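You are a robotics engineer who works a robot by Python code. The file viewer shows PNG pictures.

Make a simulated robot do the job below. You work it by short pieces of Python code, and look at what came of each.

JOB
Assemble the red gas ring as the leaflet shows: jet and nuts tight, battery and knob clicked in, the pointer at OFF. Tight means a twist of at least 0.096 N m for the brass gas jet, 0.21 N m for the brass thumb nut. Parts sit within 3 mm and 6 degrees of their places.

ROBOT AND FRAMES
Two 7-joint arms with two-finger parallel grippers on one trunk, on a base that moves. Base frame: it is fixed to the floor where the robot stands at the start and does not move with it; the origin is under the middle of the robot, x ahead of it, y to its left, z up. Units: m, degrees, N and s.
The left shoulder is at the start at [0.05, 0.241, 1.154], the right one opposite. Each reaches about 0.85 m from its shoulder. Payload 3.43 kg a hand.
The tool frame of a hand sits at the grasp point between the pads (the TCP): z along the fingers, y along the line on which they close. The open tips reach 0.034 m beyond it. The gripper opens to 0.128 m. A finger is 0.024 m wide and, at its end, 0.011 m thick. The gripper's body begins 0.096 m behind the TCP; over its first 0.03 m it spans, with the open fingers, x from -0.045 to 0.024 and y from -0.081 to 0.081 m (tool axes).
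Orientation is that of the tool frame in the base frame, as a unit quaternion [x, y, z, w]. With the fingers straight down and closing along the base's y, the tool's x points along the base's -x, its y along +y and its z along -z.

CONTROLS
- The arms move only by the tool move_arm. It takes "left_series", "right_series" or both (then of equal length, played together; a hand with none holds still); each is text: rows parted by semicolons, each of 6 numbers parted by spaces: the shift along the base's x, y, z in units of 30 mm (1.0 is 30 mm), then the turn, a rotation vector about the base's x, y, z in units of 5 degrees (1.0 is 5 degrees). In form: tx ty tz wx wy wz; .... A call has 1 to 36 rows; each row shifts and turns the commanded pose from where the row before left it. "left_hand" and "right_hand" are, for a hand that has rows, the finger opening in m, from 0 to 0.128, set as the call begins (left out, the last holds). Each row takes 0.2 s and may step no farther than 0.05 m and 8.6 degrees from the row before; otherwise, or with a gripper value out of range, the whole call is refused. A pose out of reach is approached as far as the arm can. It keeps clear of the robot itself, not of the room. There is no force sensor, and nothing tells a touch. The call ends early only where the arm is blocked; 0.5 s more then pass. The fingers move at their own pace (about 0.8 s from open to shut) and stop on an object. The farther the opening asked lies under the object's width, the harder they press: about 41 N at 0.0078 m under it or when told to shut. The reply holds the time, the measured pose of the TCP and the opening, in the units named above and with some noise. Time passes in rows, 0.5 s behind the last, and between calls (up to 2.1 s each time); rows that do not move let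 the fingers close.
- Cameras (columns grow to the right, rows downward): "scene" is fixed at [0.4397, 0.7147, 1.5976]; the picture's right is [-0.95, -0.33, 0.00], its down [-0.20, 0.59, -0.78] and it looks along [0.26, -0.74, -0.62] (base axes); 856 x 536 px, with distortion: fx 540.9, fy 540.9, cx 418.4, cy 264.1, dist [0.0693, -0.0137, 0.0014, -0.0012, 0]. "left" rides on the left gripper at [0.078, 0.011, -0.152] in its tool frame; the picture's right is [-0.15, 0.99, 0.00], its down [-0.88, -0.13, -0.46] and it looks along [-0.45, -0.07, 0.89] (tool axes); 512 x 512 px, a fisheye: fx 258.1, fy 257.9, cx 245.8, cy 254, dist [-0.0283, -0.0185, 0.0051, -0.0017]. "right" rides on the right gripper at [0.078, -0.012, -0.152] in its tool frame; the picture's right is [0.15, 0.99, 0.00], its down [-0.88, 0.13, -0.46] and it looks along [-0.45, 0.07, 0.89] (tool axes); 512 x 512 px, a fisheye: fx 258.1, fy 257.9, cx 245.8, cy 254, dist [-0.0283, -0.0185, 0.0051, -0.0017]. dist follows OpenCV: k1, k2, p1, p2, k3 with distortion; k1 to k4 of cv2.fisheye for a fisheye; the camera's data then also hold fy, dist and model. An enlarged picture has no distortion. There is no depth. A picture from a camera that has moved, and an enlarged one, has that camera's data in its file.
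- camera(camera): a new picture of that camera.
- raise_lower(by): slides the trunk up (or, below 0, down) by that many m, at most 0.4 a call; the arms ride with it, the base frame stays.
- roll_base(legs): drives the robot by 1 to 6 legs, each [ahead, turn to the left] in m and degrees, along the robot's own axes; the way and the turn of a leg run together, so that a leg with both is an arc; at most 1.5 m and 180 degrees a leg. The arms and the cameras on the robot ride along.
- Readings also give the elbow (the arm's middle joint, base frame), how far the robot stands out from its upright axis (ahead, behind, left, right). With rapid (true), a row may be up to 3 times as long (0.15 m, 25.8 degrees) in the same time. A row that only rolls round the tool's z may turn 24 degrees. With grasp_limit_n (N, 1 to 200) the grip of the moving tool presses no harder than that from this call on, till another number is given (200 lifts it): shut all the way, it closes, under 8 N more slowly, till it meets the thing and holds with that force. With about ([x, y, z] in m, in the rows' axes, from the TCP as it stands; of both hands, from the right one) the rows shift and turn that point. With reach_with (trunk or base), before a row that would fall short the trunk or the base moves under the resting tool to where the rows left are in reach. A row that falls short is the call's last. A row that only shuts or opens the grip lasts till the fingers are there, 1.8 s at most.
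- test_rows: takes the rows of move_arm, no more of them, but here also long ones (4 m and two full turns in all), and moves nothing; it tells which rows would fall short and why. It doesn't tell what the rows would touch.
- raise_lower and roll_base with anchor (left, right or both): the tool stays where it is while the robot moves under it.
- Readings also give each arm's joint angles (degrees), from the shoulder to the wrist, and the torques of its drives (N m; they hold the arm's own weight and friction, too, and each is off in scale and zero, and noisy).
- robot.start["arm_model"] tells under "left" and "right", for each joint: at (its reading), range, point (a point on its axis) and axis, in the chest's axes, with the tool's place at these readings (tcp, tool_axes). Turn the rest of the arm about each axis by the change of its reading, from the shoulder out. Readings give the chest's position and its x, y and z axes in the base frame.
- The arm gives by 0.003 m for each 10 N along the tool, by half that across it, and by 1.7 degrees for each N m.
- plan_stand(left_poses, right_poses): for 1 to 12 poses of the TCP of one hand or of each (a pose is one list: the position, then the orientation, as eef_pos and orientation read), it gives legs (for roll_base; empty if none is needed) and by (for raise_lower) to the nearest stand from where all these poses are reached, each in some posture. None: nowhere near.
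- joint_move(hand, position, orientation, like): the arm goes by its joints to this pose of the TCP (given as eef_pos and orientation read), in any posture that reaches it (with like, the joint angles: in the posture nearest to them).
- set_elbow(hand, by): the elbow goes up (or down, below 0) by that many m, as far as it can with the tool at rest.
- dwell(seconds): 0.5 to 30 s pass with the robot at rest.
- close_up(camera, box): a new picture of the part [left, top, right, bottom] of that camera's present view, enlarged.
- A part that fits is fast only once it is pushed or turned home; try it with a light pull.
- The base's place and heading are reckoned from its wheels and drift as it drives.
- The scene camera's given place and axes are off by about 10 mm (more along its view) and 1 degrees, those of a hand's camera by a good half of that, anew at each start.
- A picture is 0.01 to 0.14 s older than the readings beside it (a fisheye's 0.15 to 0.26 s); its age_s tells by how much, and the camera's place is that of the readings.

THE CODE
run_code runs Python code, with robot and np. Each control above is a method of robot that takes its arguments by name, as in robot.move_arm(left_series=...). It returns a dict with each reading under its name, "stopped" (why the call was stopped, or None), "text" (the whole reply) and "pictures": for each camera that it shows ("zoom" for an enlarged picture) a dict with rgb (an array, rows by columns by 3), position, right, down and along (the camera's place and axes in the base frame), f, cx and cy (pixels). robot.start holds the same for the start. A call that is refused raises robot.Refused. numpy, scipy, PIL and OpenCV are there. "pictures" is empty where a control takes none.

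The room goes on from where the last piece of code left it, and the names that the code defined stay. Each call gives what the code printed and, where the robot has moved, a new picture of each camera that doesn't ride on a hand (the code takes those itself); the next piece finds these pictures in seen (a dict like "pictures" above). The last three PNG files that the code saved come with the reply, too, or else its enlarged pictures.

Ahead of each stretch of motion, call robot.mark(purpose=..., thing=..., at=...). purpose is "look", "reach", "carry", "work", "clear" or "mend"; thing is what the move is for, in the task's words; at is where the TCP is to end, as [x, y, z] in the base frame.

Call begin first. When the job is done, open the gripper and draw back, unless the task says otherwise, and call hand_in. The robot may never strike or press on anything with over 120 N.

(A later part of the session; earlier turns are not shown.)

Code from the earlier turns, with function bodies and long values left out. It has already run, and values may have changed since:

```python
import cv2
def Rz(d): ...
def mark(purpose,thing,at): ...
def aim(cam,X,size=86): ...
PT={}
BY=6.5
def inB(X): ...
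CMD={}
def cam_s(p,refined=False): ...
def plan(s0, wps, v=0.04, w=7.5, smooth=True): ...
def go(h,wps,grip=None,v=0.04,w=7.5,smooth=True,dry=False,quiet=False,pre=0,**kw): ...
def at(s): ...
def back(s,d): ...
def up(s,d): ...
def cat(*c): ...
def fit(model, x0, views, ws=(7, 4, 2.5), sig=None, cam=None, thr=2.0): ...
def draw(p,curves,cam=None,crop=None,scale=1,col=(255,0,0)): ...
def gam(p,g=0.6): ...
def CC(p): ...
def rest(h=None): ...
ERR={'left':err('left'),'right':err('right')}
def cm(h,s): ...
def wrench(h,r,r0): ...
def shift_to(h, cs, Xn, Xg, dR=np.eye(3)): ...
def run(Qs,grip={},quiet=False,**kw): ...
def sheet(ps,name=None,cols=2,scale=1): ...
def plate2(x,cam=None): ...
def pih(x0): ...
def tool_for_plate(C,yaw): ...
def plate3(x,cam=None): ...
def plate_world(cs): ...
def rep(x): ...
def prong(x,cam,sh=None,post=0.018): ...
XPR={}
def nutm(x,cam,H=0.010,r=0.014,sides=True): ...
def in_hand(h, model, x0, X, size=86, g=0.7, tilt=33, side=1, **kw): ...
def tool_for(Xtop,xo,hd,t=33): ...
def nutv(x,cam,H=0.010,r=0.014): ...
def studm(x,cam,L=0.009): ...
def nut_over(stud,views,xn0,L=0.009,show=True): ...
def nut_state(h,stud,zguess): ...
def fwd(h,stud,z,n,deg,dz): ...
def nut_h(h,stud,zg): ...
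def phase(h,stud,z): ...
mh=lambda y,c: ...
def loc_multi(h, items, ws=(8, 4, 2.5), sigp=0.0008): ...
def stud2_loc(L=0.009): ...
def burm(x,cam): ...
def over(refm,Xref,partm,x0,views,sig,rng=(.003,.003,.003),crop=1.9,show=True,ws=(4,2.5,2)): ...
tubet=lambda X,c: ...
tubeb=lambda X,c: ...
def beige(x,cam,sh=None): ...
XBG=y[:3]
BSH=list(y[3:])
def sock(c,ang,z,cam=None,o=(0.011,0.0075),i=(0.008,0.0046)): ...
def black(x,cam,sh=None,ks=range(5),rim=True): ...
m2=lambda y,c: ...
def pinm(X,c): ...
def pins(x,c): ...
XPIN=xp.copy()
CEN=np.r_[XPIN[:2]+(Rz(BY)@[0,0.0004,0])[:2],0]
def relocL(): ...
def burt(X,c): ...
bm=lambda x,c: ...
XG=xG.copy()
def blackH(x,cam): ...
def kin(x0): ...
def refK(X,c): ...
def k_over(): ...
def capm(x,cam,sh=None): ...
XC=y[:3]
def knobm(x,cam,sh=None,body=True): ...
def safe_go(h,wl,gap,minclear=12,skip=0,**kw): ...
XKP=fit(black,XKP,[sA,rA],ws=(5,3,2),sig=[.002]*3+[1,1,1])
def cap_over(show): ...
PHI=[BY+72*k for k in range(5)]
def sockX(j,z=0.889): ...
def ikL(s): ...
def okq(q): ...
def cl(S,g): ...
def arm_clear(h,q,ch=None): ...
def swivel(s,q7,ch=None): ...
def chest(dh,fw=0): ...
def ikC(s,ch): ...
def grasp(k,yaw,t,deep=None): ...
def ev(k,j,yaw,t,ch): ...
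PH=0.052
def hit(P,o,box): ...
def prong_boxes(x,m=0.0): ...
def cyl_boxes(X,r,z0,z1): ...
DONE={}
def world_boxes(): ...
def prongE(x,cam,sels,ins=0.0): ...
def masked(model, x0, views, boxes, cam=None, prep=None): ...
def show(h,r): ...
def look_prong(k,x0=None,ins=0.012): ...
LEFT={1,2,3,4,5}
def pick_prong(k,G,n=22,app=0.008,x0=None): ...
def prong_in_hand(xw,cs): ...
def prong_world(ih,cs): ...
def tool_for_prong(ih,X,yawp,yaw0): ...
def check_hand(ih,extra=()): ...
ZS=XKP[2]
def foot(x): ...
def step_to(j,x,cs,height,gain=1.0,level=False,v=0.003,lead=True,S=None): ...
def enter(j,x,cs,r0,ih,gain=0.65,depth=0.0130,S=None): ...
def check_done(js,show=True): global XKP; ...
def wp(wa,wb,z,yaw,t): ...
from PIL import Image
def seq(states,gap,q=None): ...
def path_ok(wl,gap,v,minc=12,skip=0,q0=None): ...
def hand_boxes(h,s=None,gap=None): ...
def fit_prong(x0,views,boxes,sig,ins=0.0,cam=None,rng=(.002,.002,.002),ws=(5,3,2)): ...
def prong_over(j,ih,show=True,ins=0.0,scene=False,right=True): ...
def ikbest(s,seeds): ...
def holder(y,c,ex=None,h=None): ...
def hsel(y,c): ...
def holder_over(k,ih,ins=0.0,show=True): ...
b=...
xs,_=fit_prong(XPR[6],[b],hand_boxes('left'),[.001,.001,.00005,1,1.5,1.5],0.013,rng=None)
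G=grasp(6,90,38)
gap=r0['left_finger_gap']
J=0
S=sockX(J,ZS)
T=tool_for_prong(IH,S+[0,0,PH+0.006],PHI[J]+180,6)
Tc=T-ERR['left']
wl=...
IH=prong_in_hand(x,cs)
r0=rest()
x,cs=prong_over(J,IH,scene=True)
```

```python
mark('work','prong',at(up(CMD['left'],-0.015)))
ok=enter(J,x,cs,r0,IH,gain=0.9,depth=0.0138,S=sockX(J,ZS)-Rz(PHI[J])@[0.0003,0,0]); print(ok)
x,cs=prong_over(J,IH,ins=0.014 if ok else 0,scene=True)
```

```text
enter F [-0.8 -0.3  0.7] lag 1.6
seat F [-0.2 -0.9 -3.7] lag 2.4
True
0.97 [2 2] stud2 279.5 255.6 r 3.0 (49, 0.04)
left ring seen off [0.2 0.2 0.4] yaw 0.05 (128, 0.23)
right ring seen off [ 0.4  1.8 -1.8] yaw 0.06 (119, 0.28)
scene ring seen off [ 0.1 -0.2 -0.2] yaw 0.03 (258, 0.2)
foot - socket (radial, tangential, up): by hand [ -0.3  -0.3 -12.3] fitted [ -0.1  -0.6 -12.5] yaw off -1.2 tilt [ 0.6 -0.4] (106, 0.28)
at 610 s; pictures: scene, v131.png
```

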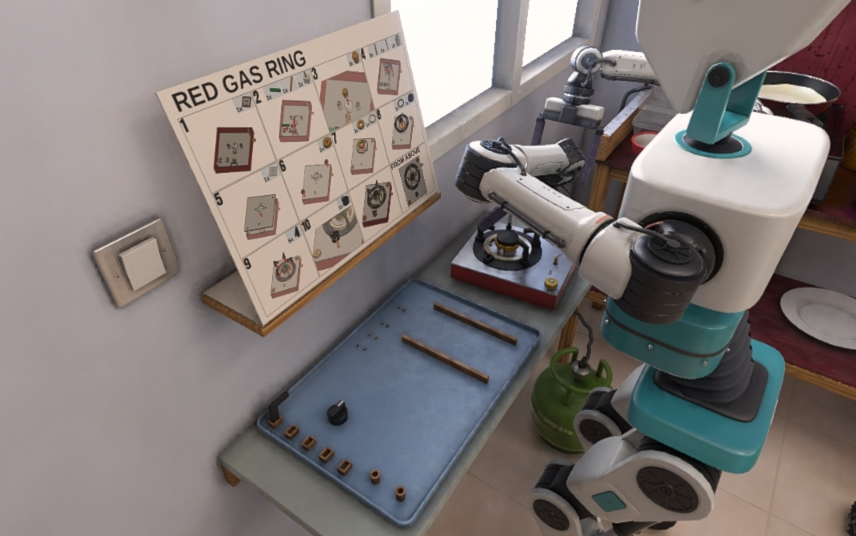

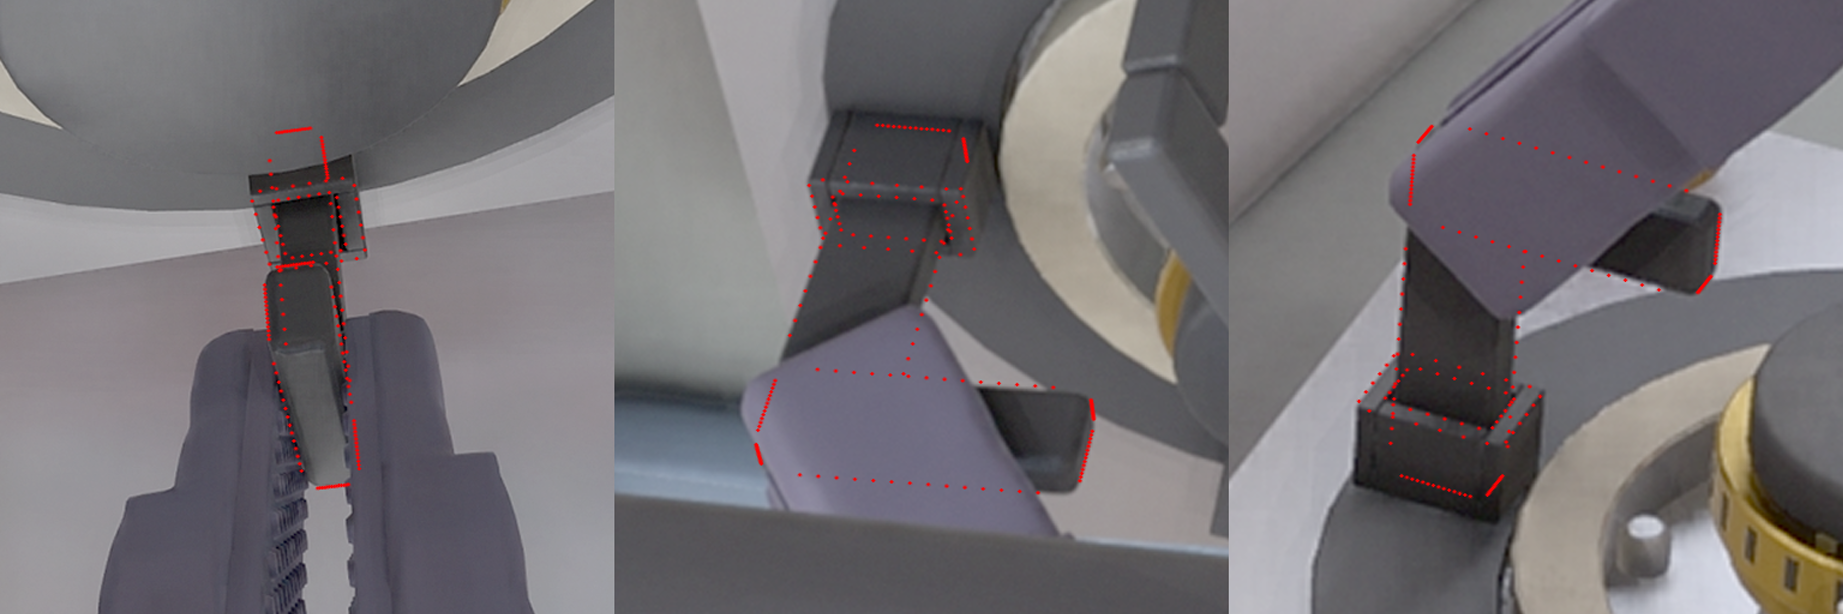

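```python
DONE[J]=x.copy()
print({k:inB(v) for k,v in PT.items() if np.linalg.norm(np.array(v)[:2]-CEN[:2])<0.2}); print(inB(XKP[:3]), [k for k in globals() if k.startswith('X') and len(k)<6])
sA=gam(aim('scene',CEN+[0,0,0.845],80),.55); lA=gam(aim('left',CEN+[0,0,0.845],300),.55); rA=gam(aim('right',CEN+[0,0,0.845],120),.55)
Image.fromarray(np.hstack([cv2.resize(p['rgb'],None,fx=800/p['rgb'].shape[0],fy=800/p['rgb'].shape[0],interpolation=cv2.INTER_CUBIC) for p in (sA,rA)])).save('m2.png')
```

```text
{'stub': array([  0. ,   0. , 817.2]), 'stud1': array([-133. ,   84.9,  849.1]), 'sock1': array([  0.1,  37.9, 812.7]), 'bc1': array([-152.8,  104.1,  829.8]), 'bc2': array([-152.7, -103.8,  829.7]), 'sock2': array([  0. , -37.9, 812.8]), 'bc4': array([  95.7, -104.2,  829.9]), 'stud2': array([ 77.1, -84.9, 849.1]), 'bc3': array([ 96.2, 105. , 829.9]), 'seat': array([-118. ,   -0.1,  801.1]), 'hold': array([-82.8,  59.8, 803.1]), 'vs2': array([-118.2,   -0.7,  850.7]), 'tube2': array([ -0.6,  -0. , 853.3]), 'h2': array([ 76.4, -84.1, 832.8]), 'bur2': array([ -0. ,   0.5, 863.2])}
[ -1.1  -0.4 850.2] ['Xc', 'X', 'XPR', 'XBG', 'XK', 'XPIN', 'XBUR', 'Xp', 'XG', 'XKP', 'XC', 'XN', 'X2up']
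at 610 s; pictures: none, as the robot has not moved
```

```python
print('XBG',XBG,inB(XBG[:3]),BSH,'XG',XG,inB(XG[:3]),'XPIN',XPIN,'XC',XC,inB(XC[:3]))
try: print([inB(p) for p in XPIN])
except Exception as e: print(e)
occ=hand_boxes('left')+hand_boxes('right')+world_boxes()
for vs in([sA],[rA],[sA,rA]):
    m,c2=masked(lambda y,c,ex:beige(y,c),XG,vs,occ); y=fit(m,XG,vs,ws=(5,3,2),cam=c2,sig=[.002,.002,.0001,.1,.1]); i1=fit.info
    m,c2=masked(lambda y,c,ex:black(y,c),XKP,vs,occ); y2=fit(m,XKP,vs,ws=(5,3,2),cam=c2,sig=[.002,.002,.0001,1,.1,.1]); print('beige',inB(y[:3]),i1,'black',inB(y2[:3]),round(y2[3]-BY-72,2),fit.info)
sheet([draw(p,cat(beige(y,CC(p)),black(y2,CC(p))),crop=cr) for p,cr in((sA,420),(rA,480))],cols=2,scale=1.9)
```

```text
XBG [0.5887 0.3126 0.795 ] [-20.5 499.6 795. ] [np.float64(0.05620343644619001), np.float64(0.04438459025454979), np.float64(0.010343838831558124)] XG [ 0.6652 -0.1816  0.8442 -0.0423  0.0517] [ -1.   -0.1 844.2] XPIN [ 0.6657 -0.1819  0.8381  6.7235] XC [0.7155 0.2544 0.7995] [ 98.9 427.2 799.5]
[array([ 96.5, 841.6, 665.7]), array([-842.6,   96.5, -181.9]), array([287.5, 993.1, 838.1]), array([6807.6, 6166.3, 6723.5])]
beige [ -1.2  -0.2 844.2] (85, 0.19) black [ -1.2  -0.5 850.2] 0.07 (180, 0.17)
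beige [ -0.7  -0.1 844.2] (64, 0.19) black [ -0.5   1.3 848.8] 0.08 (127, 0.22)
beige [ -1.   -0.2 844.2] (137, 0.4) black [ -1.1  -0.4 850.2] 0.02 (265, 0.27)
at 610 s; pictures: v132.png
```

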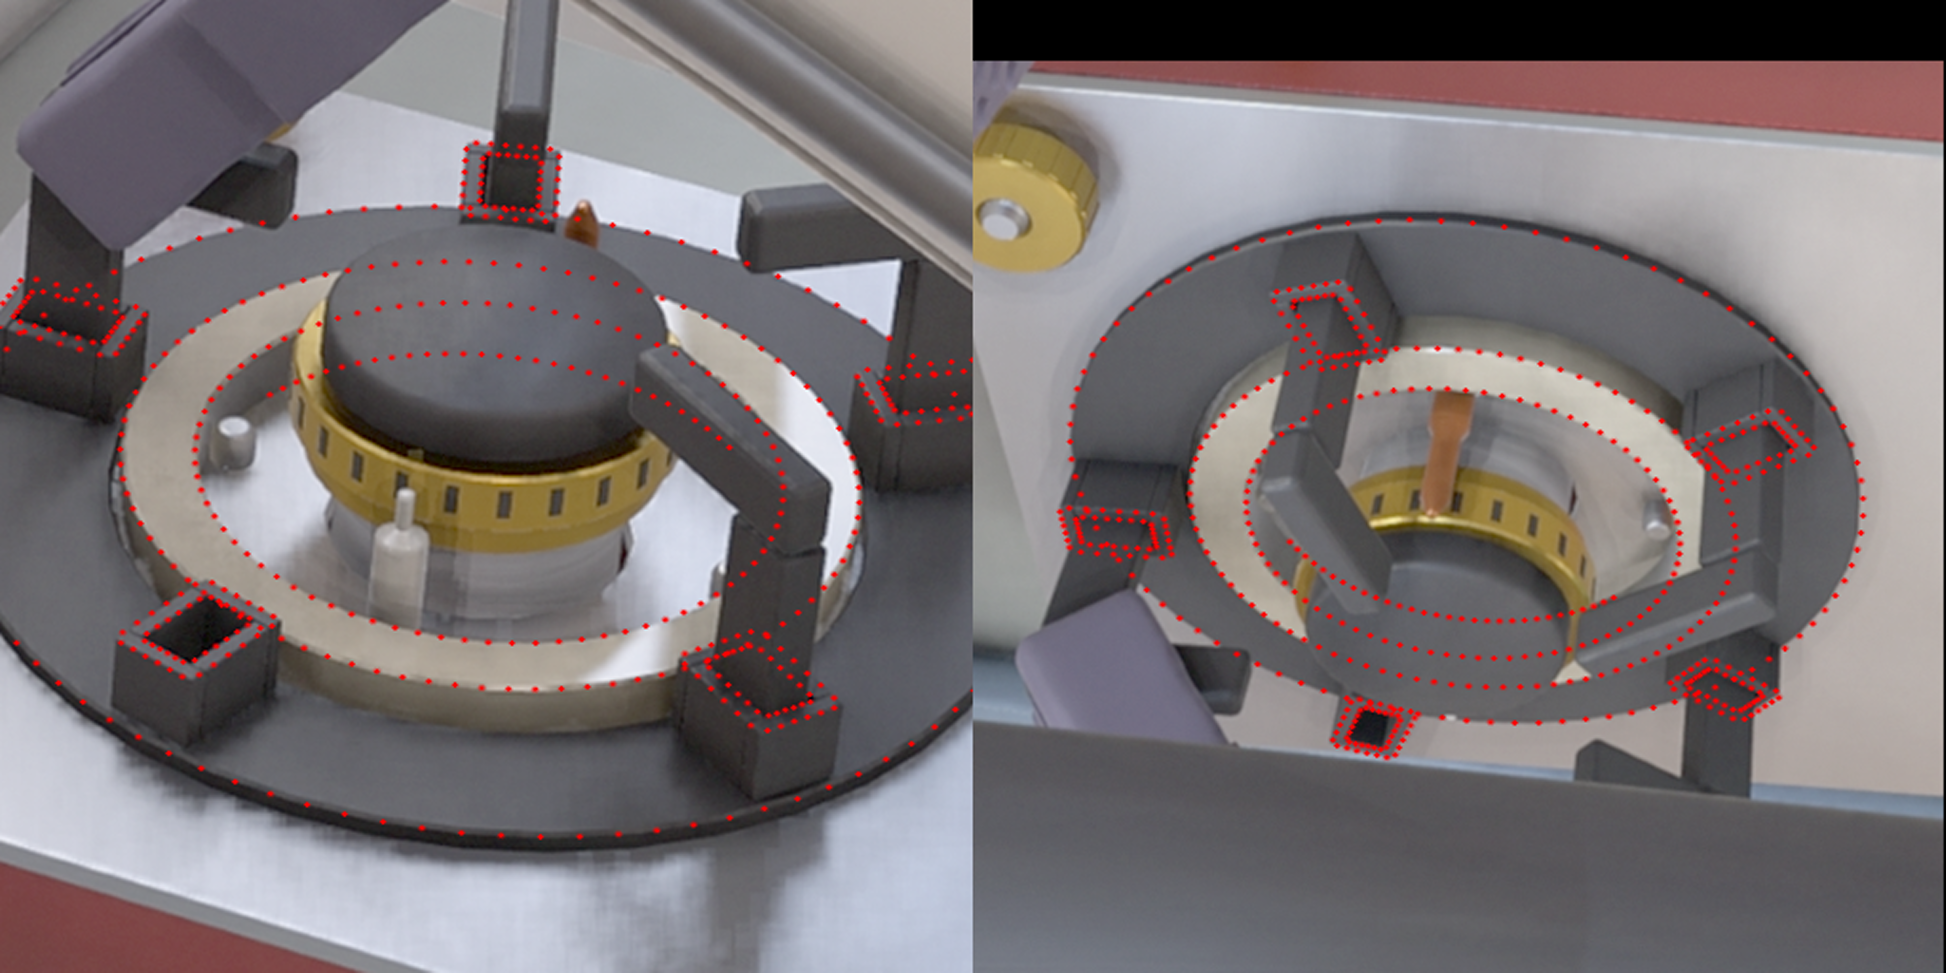

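```python
rad=Rz(PHI[0])@[1,0,0]; tan=Rz(PHI[0])@[0,1,0]; c=CMD['left']
s1=up(c,0.0022); s2=s1+np.r_[rad*0.0016+tan*0.0005,0,0,0]
mark('work','black ring',at(s2))
r=go('left',[(s1,0.002),(s2,0.0008)],quiet=True,smooth=False); r=rest(); print(wrench('left',r,r0))
sA=gam(aim('scene',CEN+[0,0,0.845],80),.55); occ=hand_boxes('left')+hand_boxes('right')+world_boxes(); vs=[sA]
m,c2=masked(lambda y,c,ex:beige(y,c),XG,vs,occ); y=fit(m,XG,vs,ws=(5,3,2),cam=c2,sig=[.002,.002,.0001,.1,.1]); i1=fit.info
m,c2=masked(lambda y,c,ex:black(y,c),XKP,vs,occ); y2=fit(m,XKP,vs,ws=(6,4,2),cam=c2,sig=[.002,.002,.0001,1,.1,.1]); print('beige',inB(y[:3]),i1,'black',inB(y2[:3]),round(y2[3]-BY-72,2),fit.info)
sheet([draw(sA,cat(beige(y,CC(sA)),black(y2,CC(sA))),crop=500)],cols=1,scale=1.9)
```

```text
[-0.2  1.2  0.5]
beige [ -1.2  -0.2 844.2] (82, 0.21) black [ -1.2  -0.5 850.2] 0.06 (178, 0.19)
at 611 s; pictures: scene, v133.png
```

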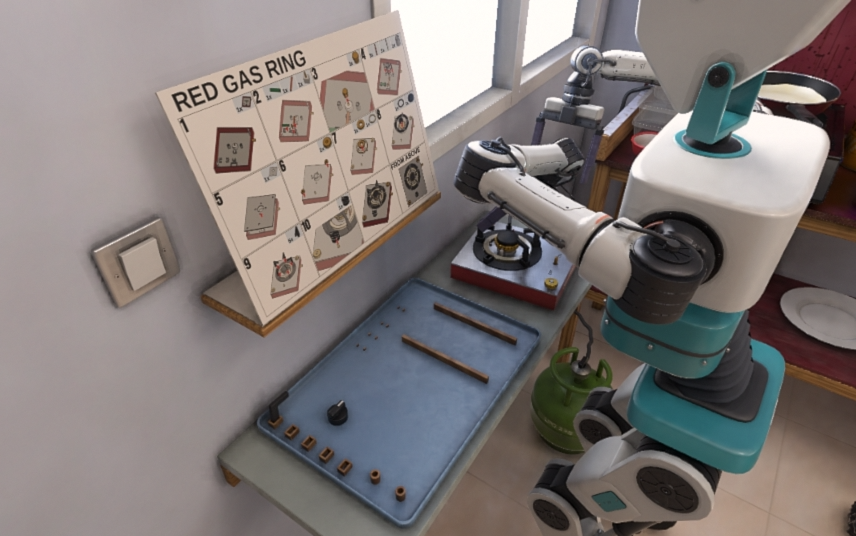

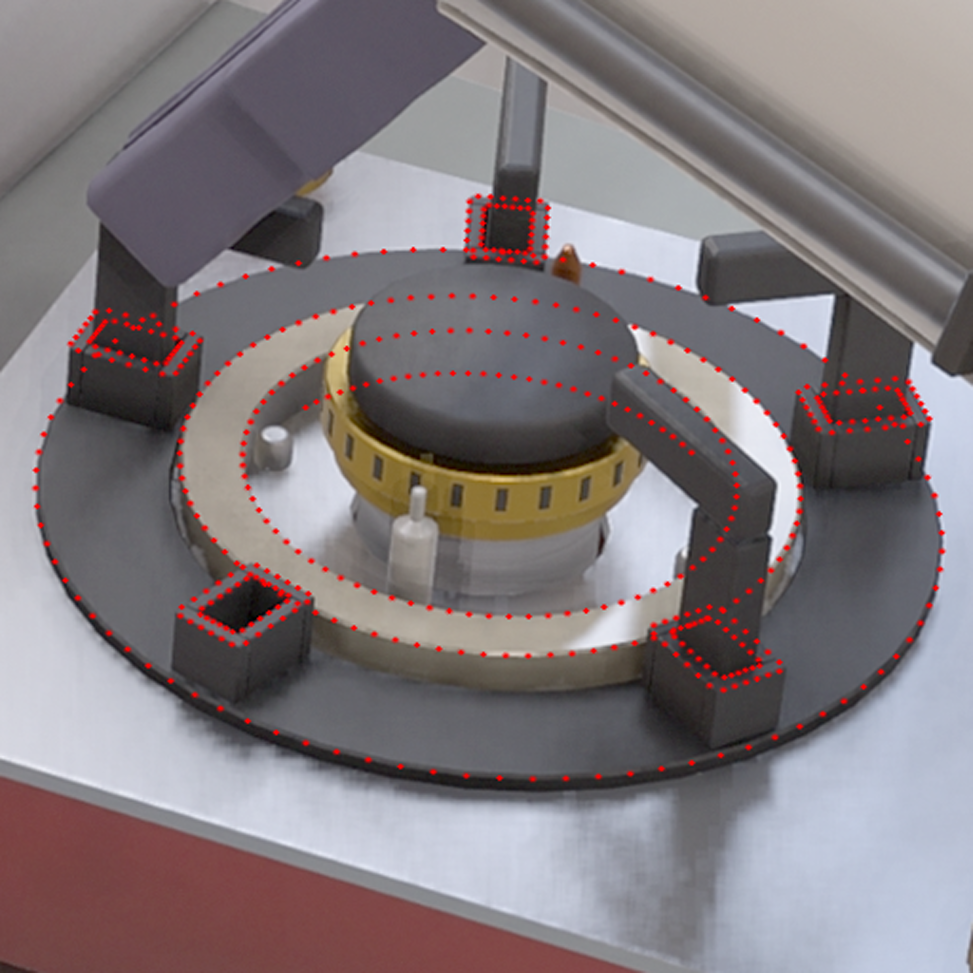

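```python
x,cs=prong_over(J,IH,ins=0.014,scene=True,show=False)
def ring_now():
    sA=gam(aim('scene',CEN+[0,0,0.845],80),.55); occ=hand_boxes('left')+hand_boxes('right')+world_boxes(); vs=[sA]
    m,c2=masked(lambda y,c,ex:beige(y,c),XG,vs,occ); y=fit(m,XG,vs,ws=(5,3,2),cam=c2,sig=[.002,.002,.0001,.1,.1]); i1=fit.info
    m,c2=masked(lambda y,c,ex:black(y,c),XKP,vs,occ); y2=fit(m,XKP,vs,ws=(6,4,2),cam=c2,sig=[.002,.002,.0001,1,.1,.1]); print('beige',inB(y[:3]),i1,'black',inB(y2[:3]),round(y2[3]-BY-72,2),fit.info); return y2
s=CMD['left']+np.r_[rad*0.0012,0,0,0]
r=go('left',[(s,0.0006)],quiet=True,smooth=False); r=rest(); print(wrench('left',r,r0)); y2=ring_now()
```

```text
0.97 [2 2] stud2 280.3 256.2 r 2.98 (43, 0.06)
left ring seen off [ 0.1 -0.4  0.5] yaw 0.04 (128, 0.19)
right ring seen off [ 0.3  1.9 -1.9] yaw 0.08 (127, 0.29)
scene ring seen off [ 0.1 -0.2 -0.2] yaw 0.04 (250, 0.21)
points per view [9, 0, 13]
foot - socket (radial, tangential, up): by hand [  0.1   0.4 -12.3] fitted [  0.3   0.1 -12.6] yaw off -1.2 tilt [ 0.3 -0.1] (25, 0.09)
[ 0.5 -0.3  0.3]
beige [ -1.1  -0.3 844.2] (83, 0.21) black [  0.2  -0.2 850.2] 0.01 (175, 0.17)
at 612 s; pictures: scene, 2609_zoom.png, 2611_zoom.png, 2616_zoom.png
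```

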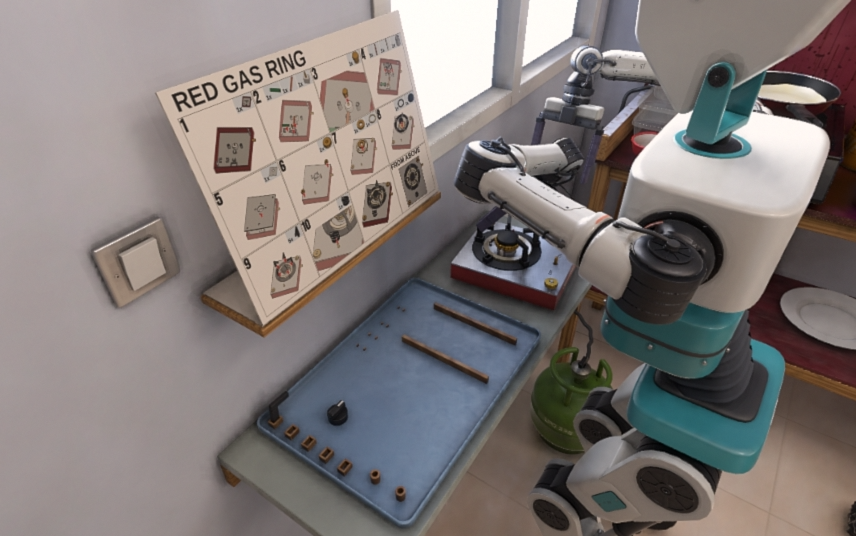

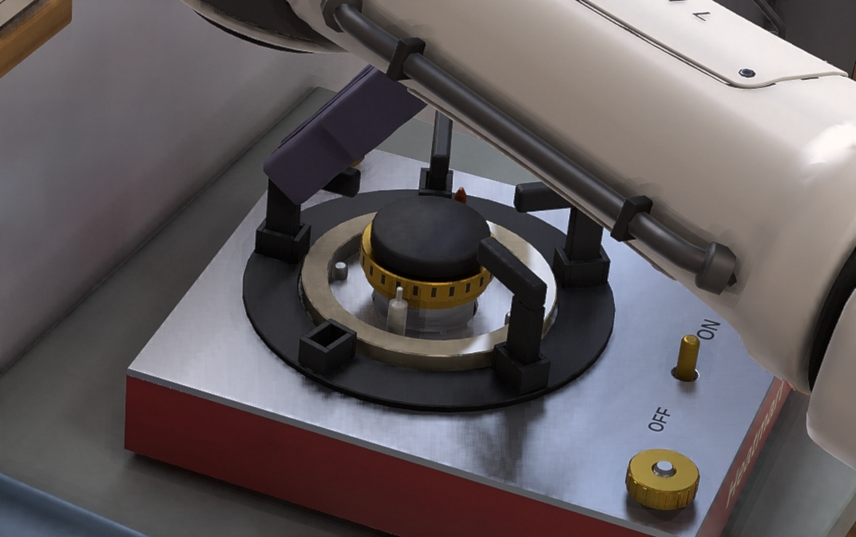

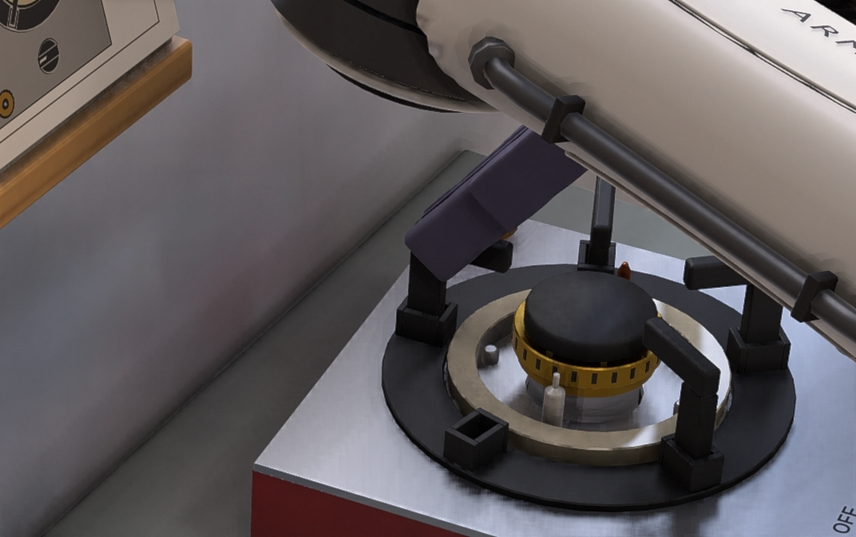

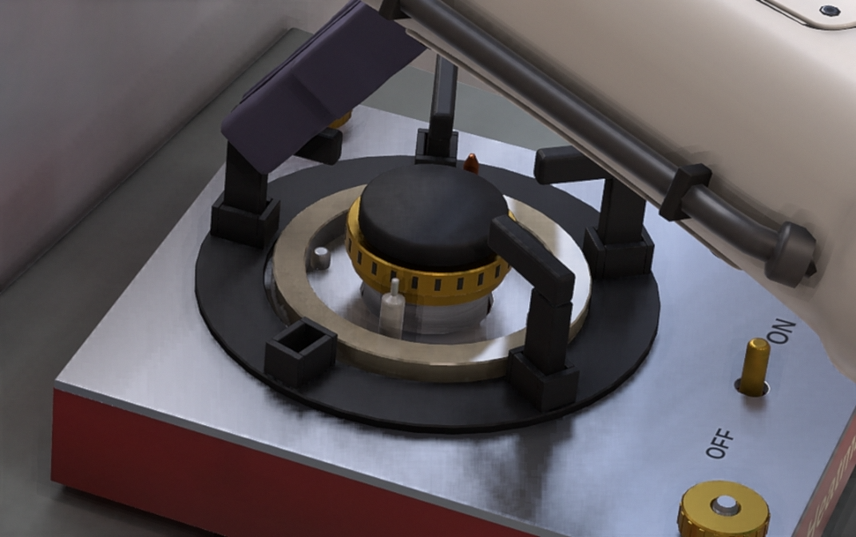

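```python
dsh=np.r_[y2[:2]-XKP[:2],0]; XKP=np.r_[y2[:2]-[0.0001,-0.0002],XKP[2],y2[3],XKP[4:]]
for j in DONE: DONE[j][:3]+=dsh
G=grasp(1,0,39); G[1]=0.4498-0.01325; c=CMD['left']; ERRn=np.array([0.0003,0.0003,0.0008,0,0,0]); pre=back(G-ERRn,0.024); print(G,pre)
wl=[(up(c,0.028),0.015),[0.725,-0.08,0.912,5,37,4],[0.735,0.10,0.895,3,38,2],[0.74,0.28,0.88,1,39,0],[0.75,0.41,0.873,0,39,0],(back(G-ERRn,0.04),0.025),(pre,0.015)]
if path_ok(wl,0.056,0.042,skip=3):
    mark('clear','prong',at(up(c,0.028)))
    run({'left':np.array([c,c,c,c])},{'left':0.022},quiet=True)
    Q=plan(CMD['left'],wl,0.042,7.5)
    run({'left':Q[:5]},{'left':None},quiet=True); print(CMD['left'])
    mark('reach','prong',at(G))
    r=run({'left':Q[4:]},{'left':0.056},quiet=True); r=rest()
    print(CMD['left'],r['left_joint angles'],arm_clear('left',np.array(r['left_joint angles'])))
    check_done([0,2,3,4])
    cs,ims=look_prong(1); sheet(ims,cols=2,scale=1.5)
```

```text
[ 0.8012  0.4365  0.8329  0.     39.      0.    ] [ 0.7858  0.4362  0.8507  0.     39.      0.    ]
rows 21 hand {'wall': 37, 'shelf': 36} arm 40 J2 min -11 J4 max 135 J6 36 85 J7 -155 -63 every row is in reach
[ 0.7299 -0.1294  0.9106  5.548  37.2142  4.3987]
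[ 0.7858  0.4362  0.8507  0.     39.      0.    ] [102.8, 89.9, -120.2, 102.1, -109.4, 36.0, -155.2] ({}, array([0.3338, 0.4908, 1.1496]))
0.98 [2 2] stud2 280.4 256.1 r 2.98 (44, 0.06)
ring [  0.3  -0.1 850.2] yaw -0.01 (296, 0.3)
prong 0 top from its place (rad,tan,up) [-4.  -0.3  0.4] lean (rad,tan) [-5.4  0.6] yaw 1.3 (180, 0.3)
prong 2 top from its place (rad,tan,up) [-1.2  0.2 -0.6] lean (rad,tan) [ 1.1 -1.5] yaw -0.9 (131, 0.31)
prong 3 top from its place (rad,tan,up) [-0.6  0.6 -0.4] lean (rad,tan) [1.3 0.3] yaw 0.1 (159, 0.31)
prong 4 top from its place (rad,tan,up) [-2.9 -0.4  0.4] lean (rad,tan) [-3.1 -0.7] yaw -0.6 (195, 0.33)
scene: moved [-0.  -0.  -0.   0.  -1.1  0.2] (8, 0.13)
hand: seen off [-2.8 -1.4  1.2 -0.9  0.  -0. ] (93, 0.08)
true-cmd [ 3.4  0.3 -0.7  1.2  0.1 -0.3]
at 619 s; pictures: scene, v134.png, v135.png
```

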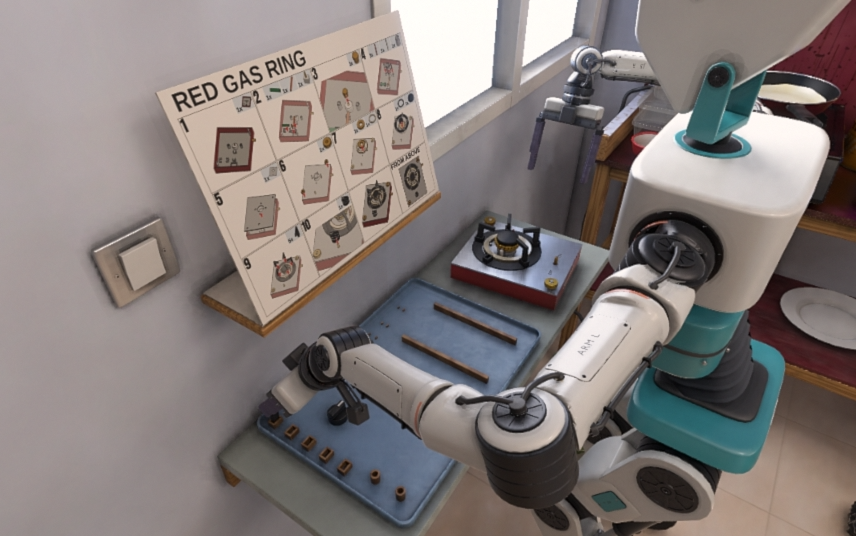

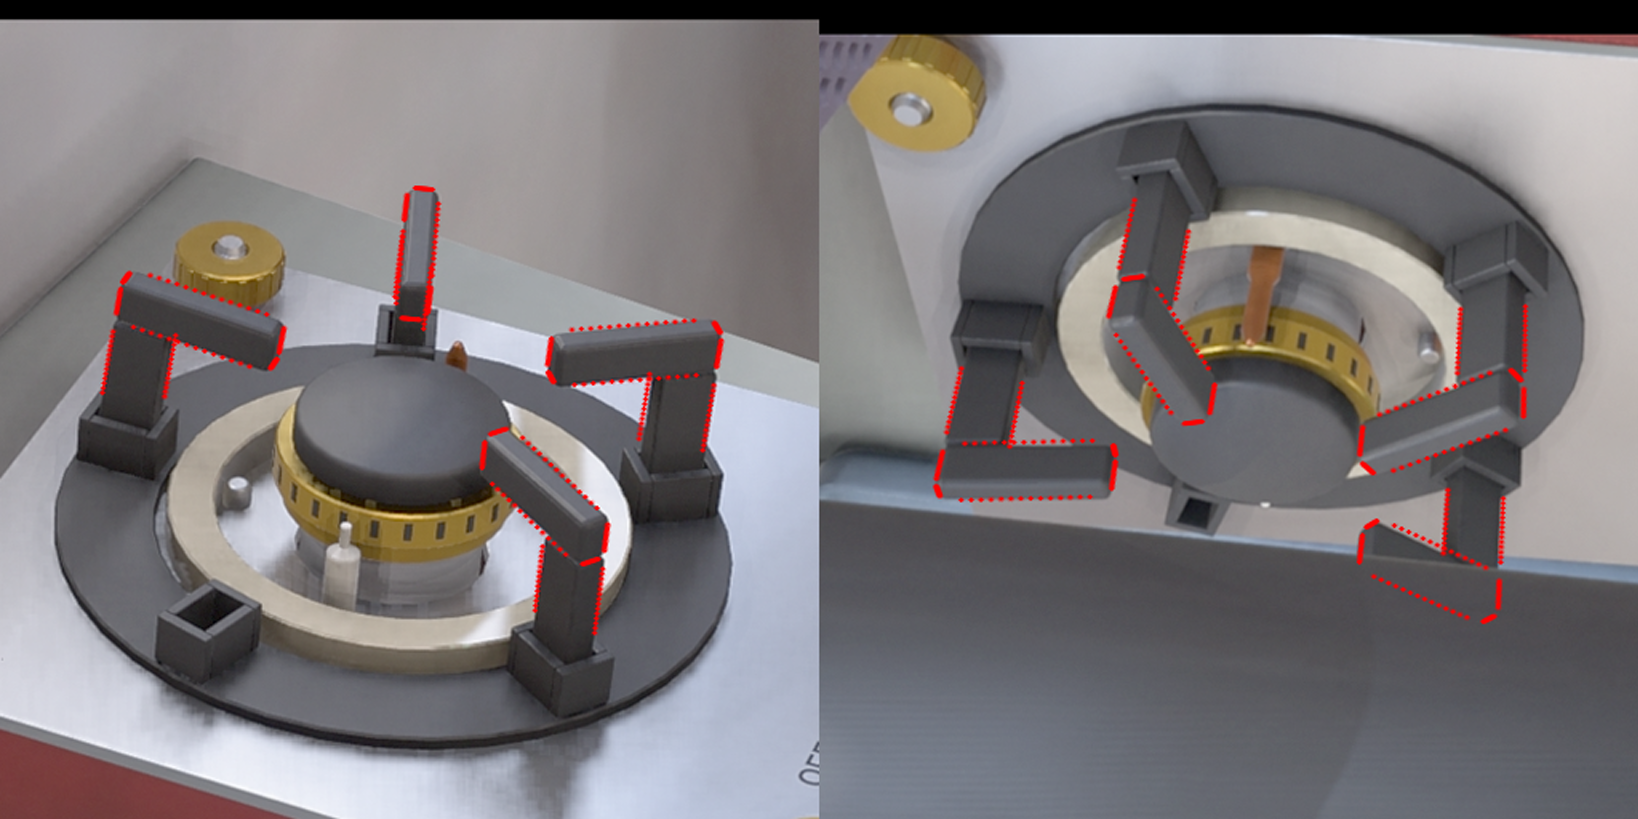

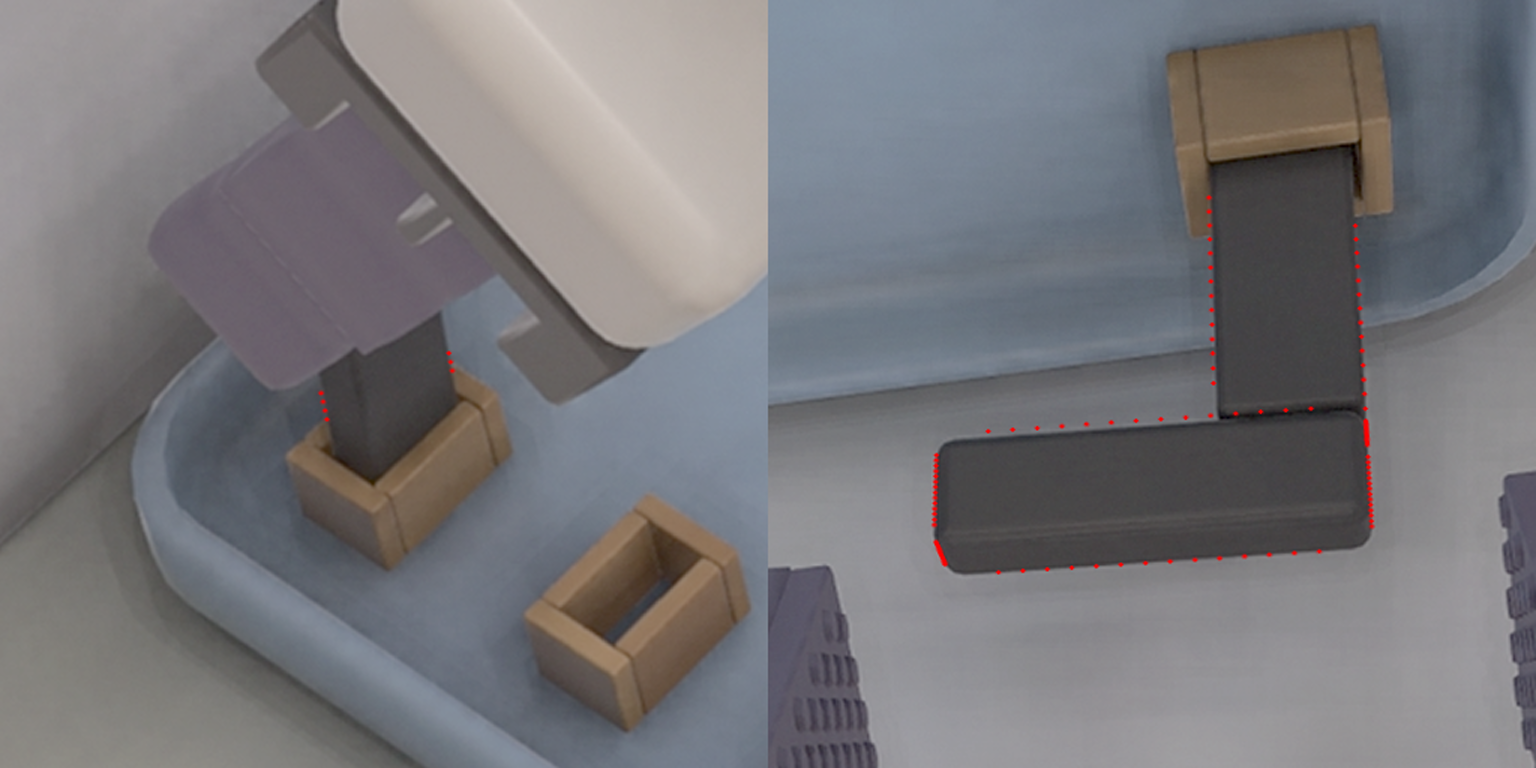

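```python
ERR['left']=np.array([0.0008,0.0002,0.0005,0,0,0]); sg=cm('left',G)
go('left',[back(sg,0.008),(sg,0.005)],v=0.011,quiet=True); r0=rest()
relocL(); x0=XPR[1]
a=gam(aim('left',x0[:3]+[0,-0.01,-0.012],110),.55)
xl,i2=fit_prong(x0,[a],hand_boxes('left'),[.002,.002,.0002,.5,.2,.2],0.012,rng=(.003,.003,.0002)); print('hand: seen off',np.round((xl-x0)*[1000,1000,1000,1,1,1],1),fit.info)
cs=cam_s(a,True); cs[:3]-=xl[:3]-x0[:3]; d=cs-G; print('true-G',np.round(d*[1000,1000,1000,1,1,1],1))
if abs(d[1])<0.0025 and abs(d[2])<0.003:
    c=CMD['left']; dy=-d[1]*0.7 if abs(d[1])>0.0005 else 0; s=c+np.r_[0,dy,0,0,0,0]
    r0=run({'left':np.array([c,s,s,s,s,s])},{'left':0.0},quiet=True,grasp_limit_n=24); gap=r0['left_finger_gap']; print(gap)
    cs[1]+=dy; IH=prong_in_hand(np.r_[0.7964+0.003,0.4498,0.8368-0.0015,-90,0.5,0.3],cs); LEFT.discard(1)
    if 0.036<gap<0.043:
        mark('carry','prong',at(up(CMD['left'],0.02)))
        c=CMD['left']; r=go('left',[(up(c,0.0145),0.005),(up(c,0.0195)+np.r_[-0.007,0,0,0,0,0],0.008)],quiet=True); r=rest(); print(wrench('left',r,r0),r['left_finger_gap'])
        x,cs,ims=check_hand(IH,['scene']); sheet(ims,cols=2,scale=1.5)
```

```text
hand: seen off [-2.9 -1.3  1.2 -0.5  0.1 -0. ] (87, 0.11)
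true-G [ 3.  -0.4 -0.8  0.2  0.1 -0.2]
0.0399
[ 2.3 -0.4 -1.8] 0.0399
in hand moved [ 0.1 -0.2 -0.5 -0.5  0.5 -0. ] (76, 0.19) pose [-90.4   1.    0.3]
at 625 s; pictures: scene, v136.png
```

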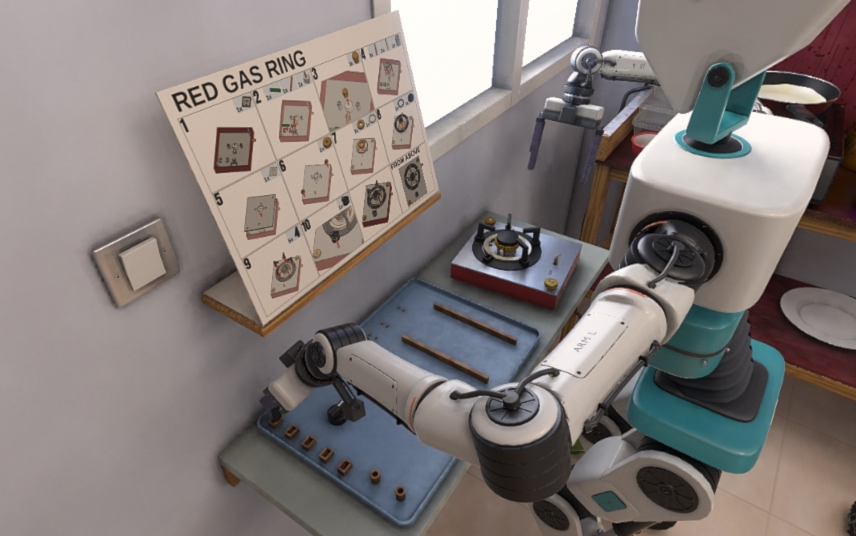

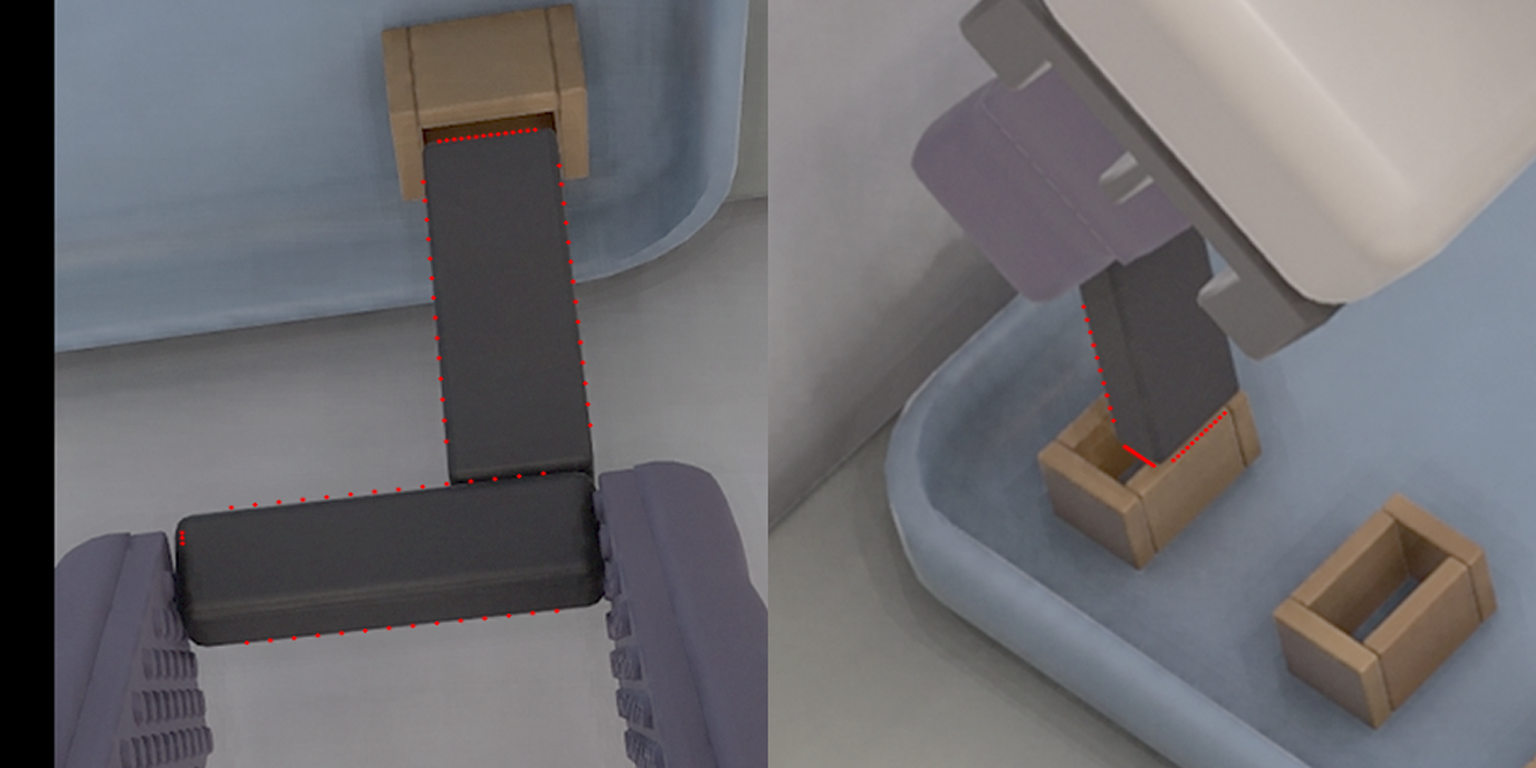

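```python
IH=prong_in_hand(x,cs); J=1
S=sockX(J,ZS); T=tool_for_prong(IH,S+[0,0,PH+0.006],PHI[J]+180,-11); print(S,T)
ERR['left']=np.array([-0.0005,0.0,0.0005,0,0,0]); Tc=T-ERR['left']
wl=[([0.765,0.432,0.872,0,39,0],0.018),[0.745,0.31,0.885,-2,39,-1],[0.72,0.10,0.90,-6,39,-4],np.r_[Tc[:3]+[0.008,0.05,0.012],Tc[3:]],np.r_[Tc[:3]+[0.001,0.007,0.006],Tc[3:]],(Tc,0.008)]
if path_ok(wl,0.04,0.042):
    mark('carry','prong',at(Tc)); r=go('left',wl,v=0.042,quiet=True); r0=rest(); print(r0['left_joint angles'],r0['left_finger_gap'],arm_clear('left',np.array(r0['left_joint angles'])))
    x,cs=prong_over(J,IH,scene=True)
```

```text
[ 0.6803 -0.113   0.8503] [  0.6824  -0.1271   0.9057 -10.3738  38.4834  -8.5041]
rows 19 hand {'wall': 29, 'shelf': 30} arm 40 J2 min 4 J4 max 138 J6 37 87 J7 -156 -66 every row is in reach
[95.1, 6.8, -102.2, 118.4, -130.0, 86.8, -71.6] 0.0399 ({'leaf1': 30}, array([0.6131, 0.1875, 1.178 ]))
0.98 [2 2] stud2 280.3 256.5 r 2.99 (44, 0.06)
left ring seen off [ 0.4 -0.6  0.5] yaw -0.07 (154, 0.27)
right ring seen off [ 0.4  1.8 -1.6] yaw -0.04 (110, 0.33)
scene ring seen off [-0.1 -0.3 -0.1] yaw -0.08 (136, 0.14)
points per view [70, 0, 53]
foot - socket (radial, tangential, up): by hand [-0.9 -1.1  4.7] fitted [-0.8 -0.3  5.2] yaw off 1.1 tilt [-0.2 -0.5] (111, 0.3)
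at 630 s; pictures: scene, v137.png
```

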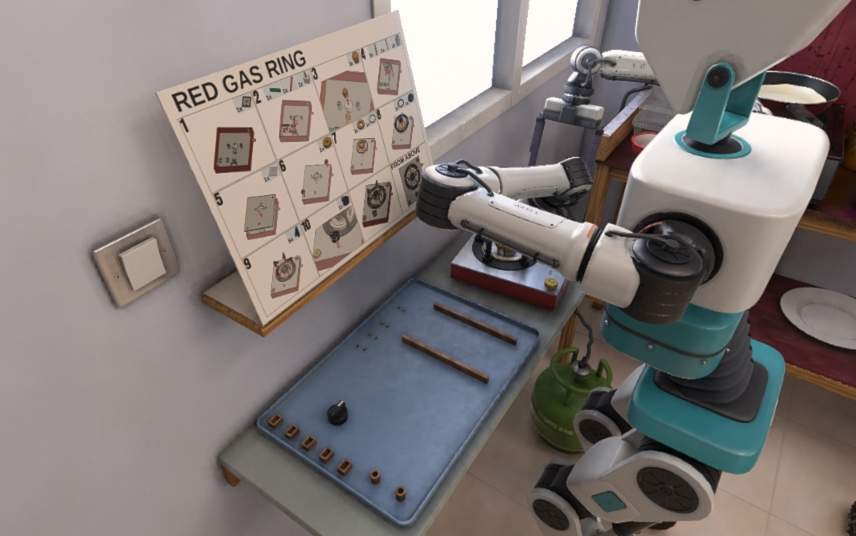

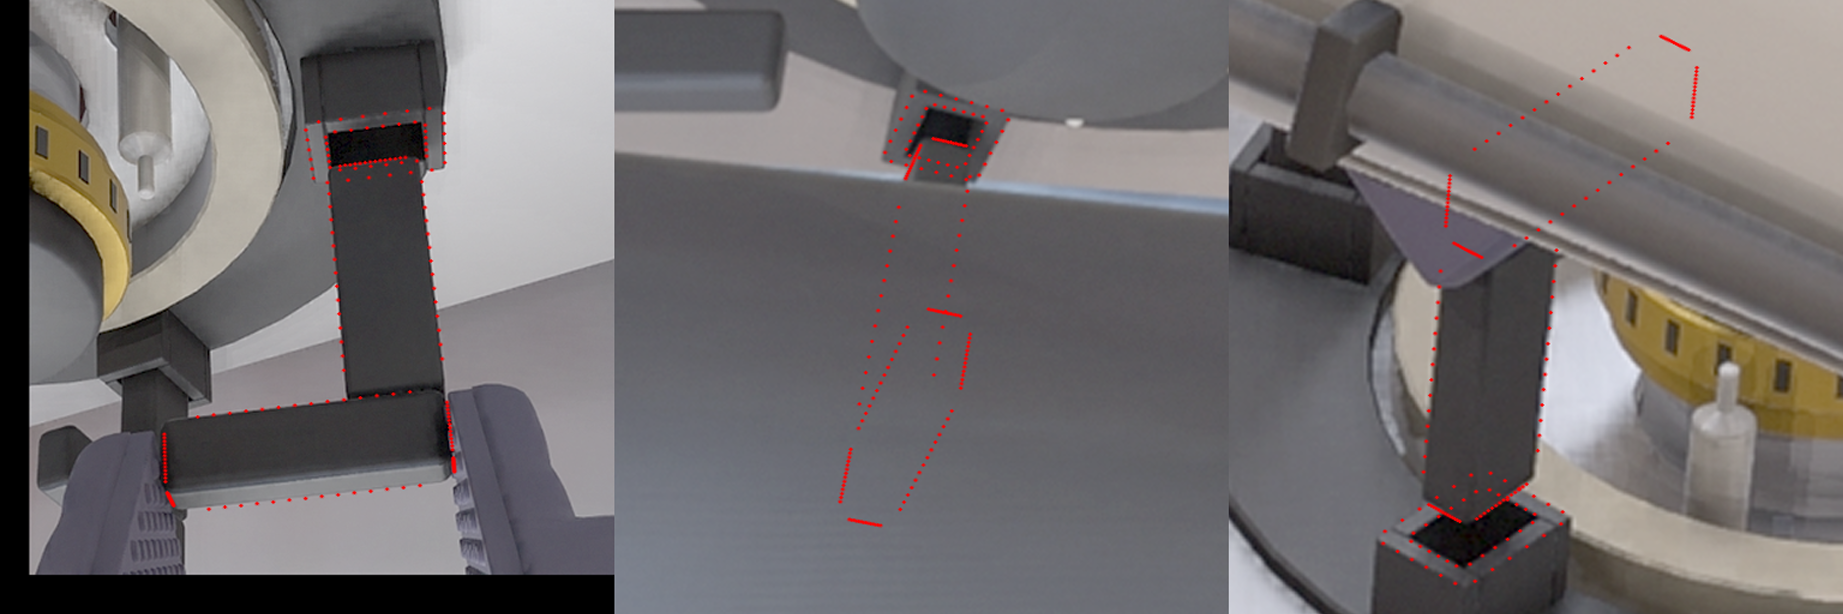

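```python
IH=prong_in_hand(x,cs); S=sockX(J,ZS); f=foot(x); d=np.r_[(S-f)[:2]*0.8,S[2]+0.0016-f[2]]
s=shift_to('left',cs,f,f+d,Rz(-0.8)); print(s-CMD['left'])
go('left',[(s,0.003)],quiet=True); r0=rest(); x,cs=prong_over(J,IH,scene=True)
```

```text
[-0.0003  0.0006 -0.0036 -0.8    -0.1225 -0.5365]
0.98 [2 2] stud2 280.5 256.2 r 2.98 (45, 0.07)
left ring seen off [ 0.6 -0.1  0.1] yaw -0.08 (144, 0.25)
right ring seen off [ 0.4  1.6 -1.5] yaw -0.1 (112, 0.28)
scene ring seen off [-0.  -0.2 -0.1] yaw -0.04 (121, 0.18)
foot - socket (radial, tangential, up): by hand [-0.3  0.1  1.8] fitted [-0.2  0.2  1.9] yaw off 0.8 tilt [-0.2 -0.6] (108, 0.21)
at 631 s; pictures: scene, v138.png
```

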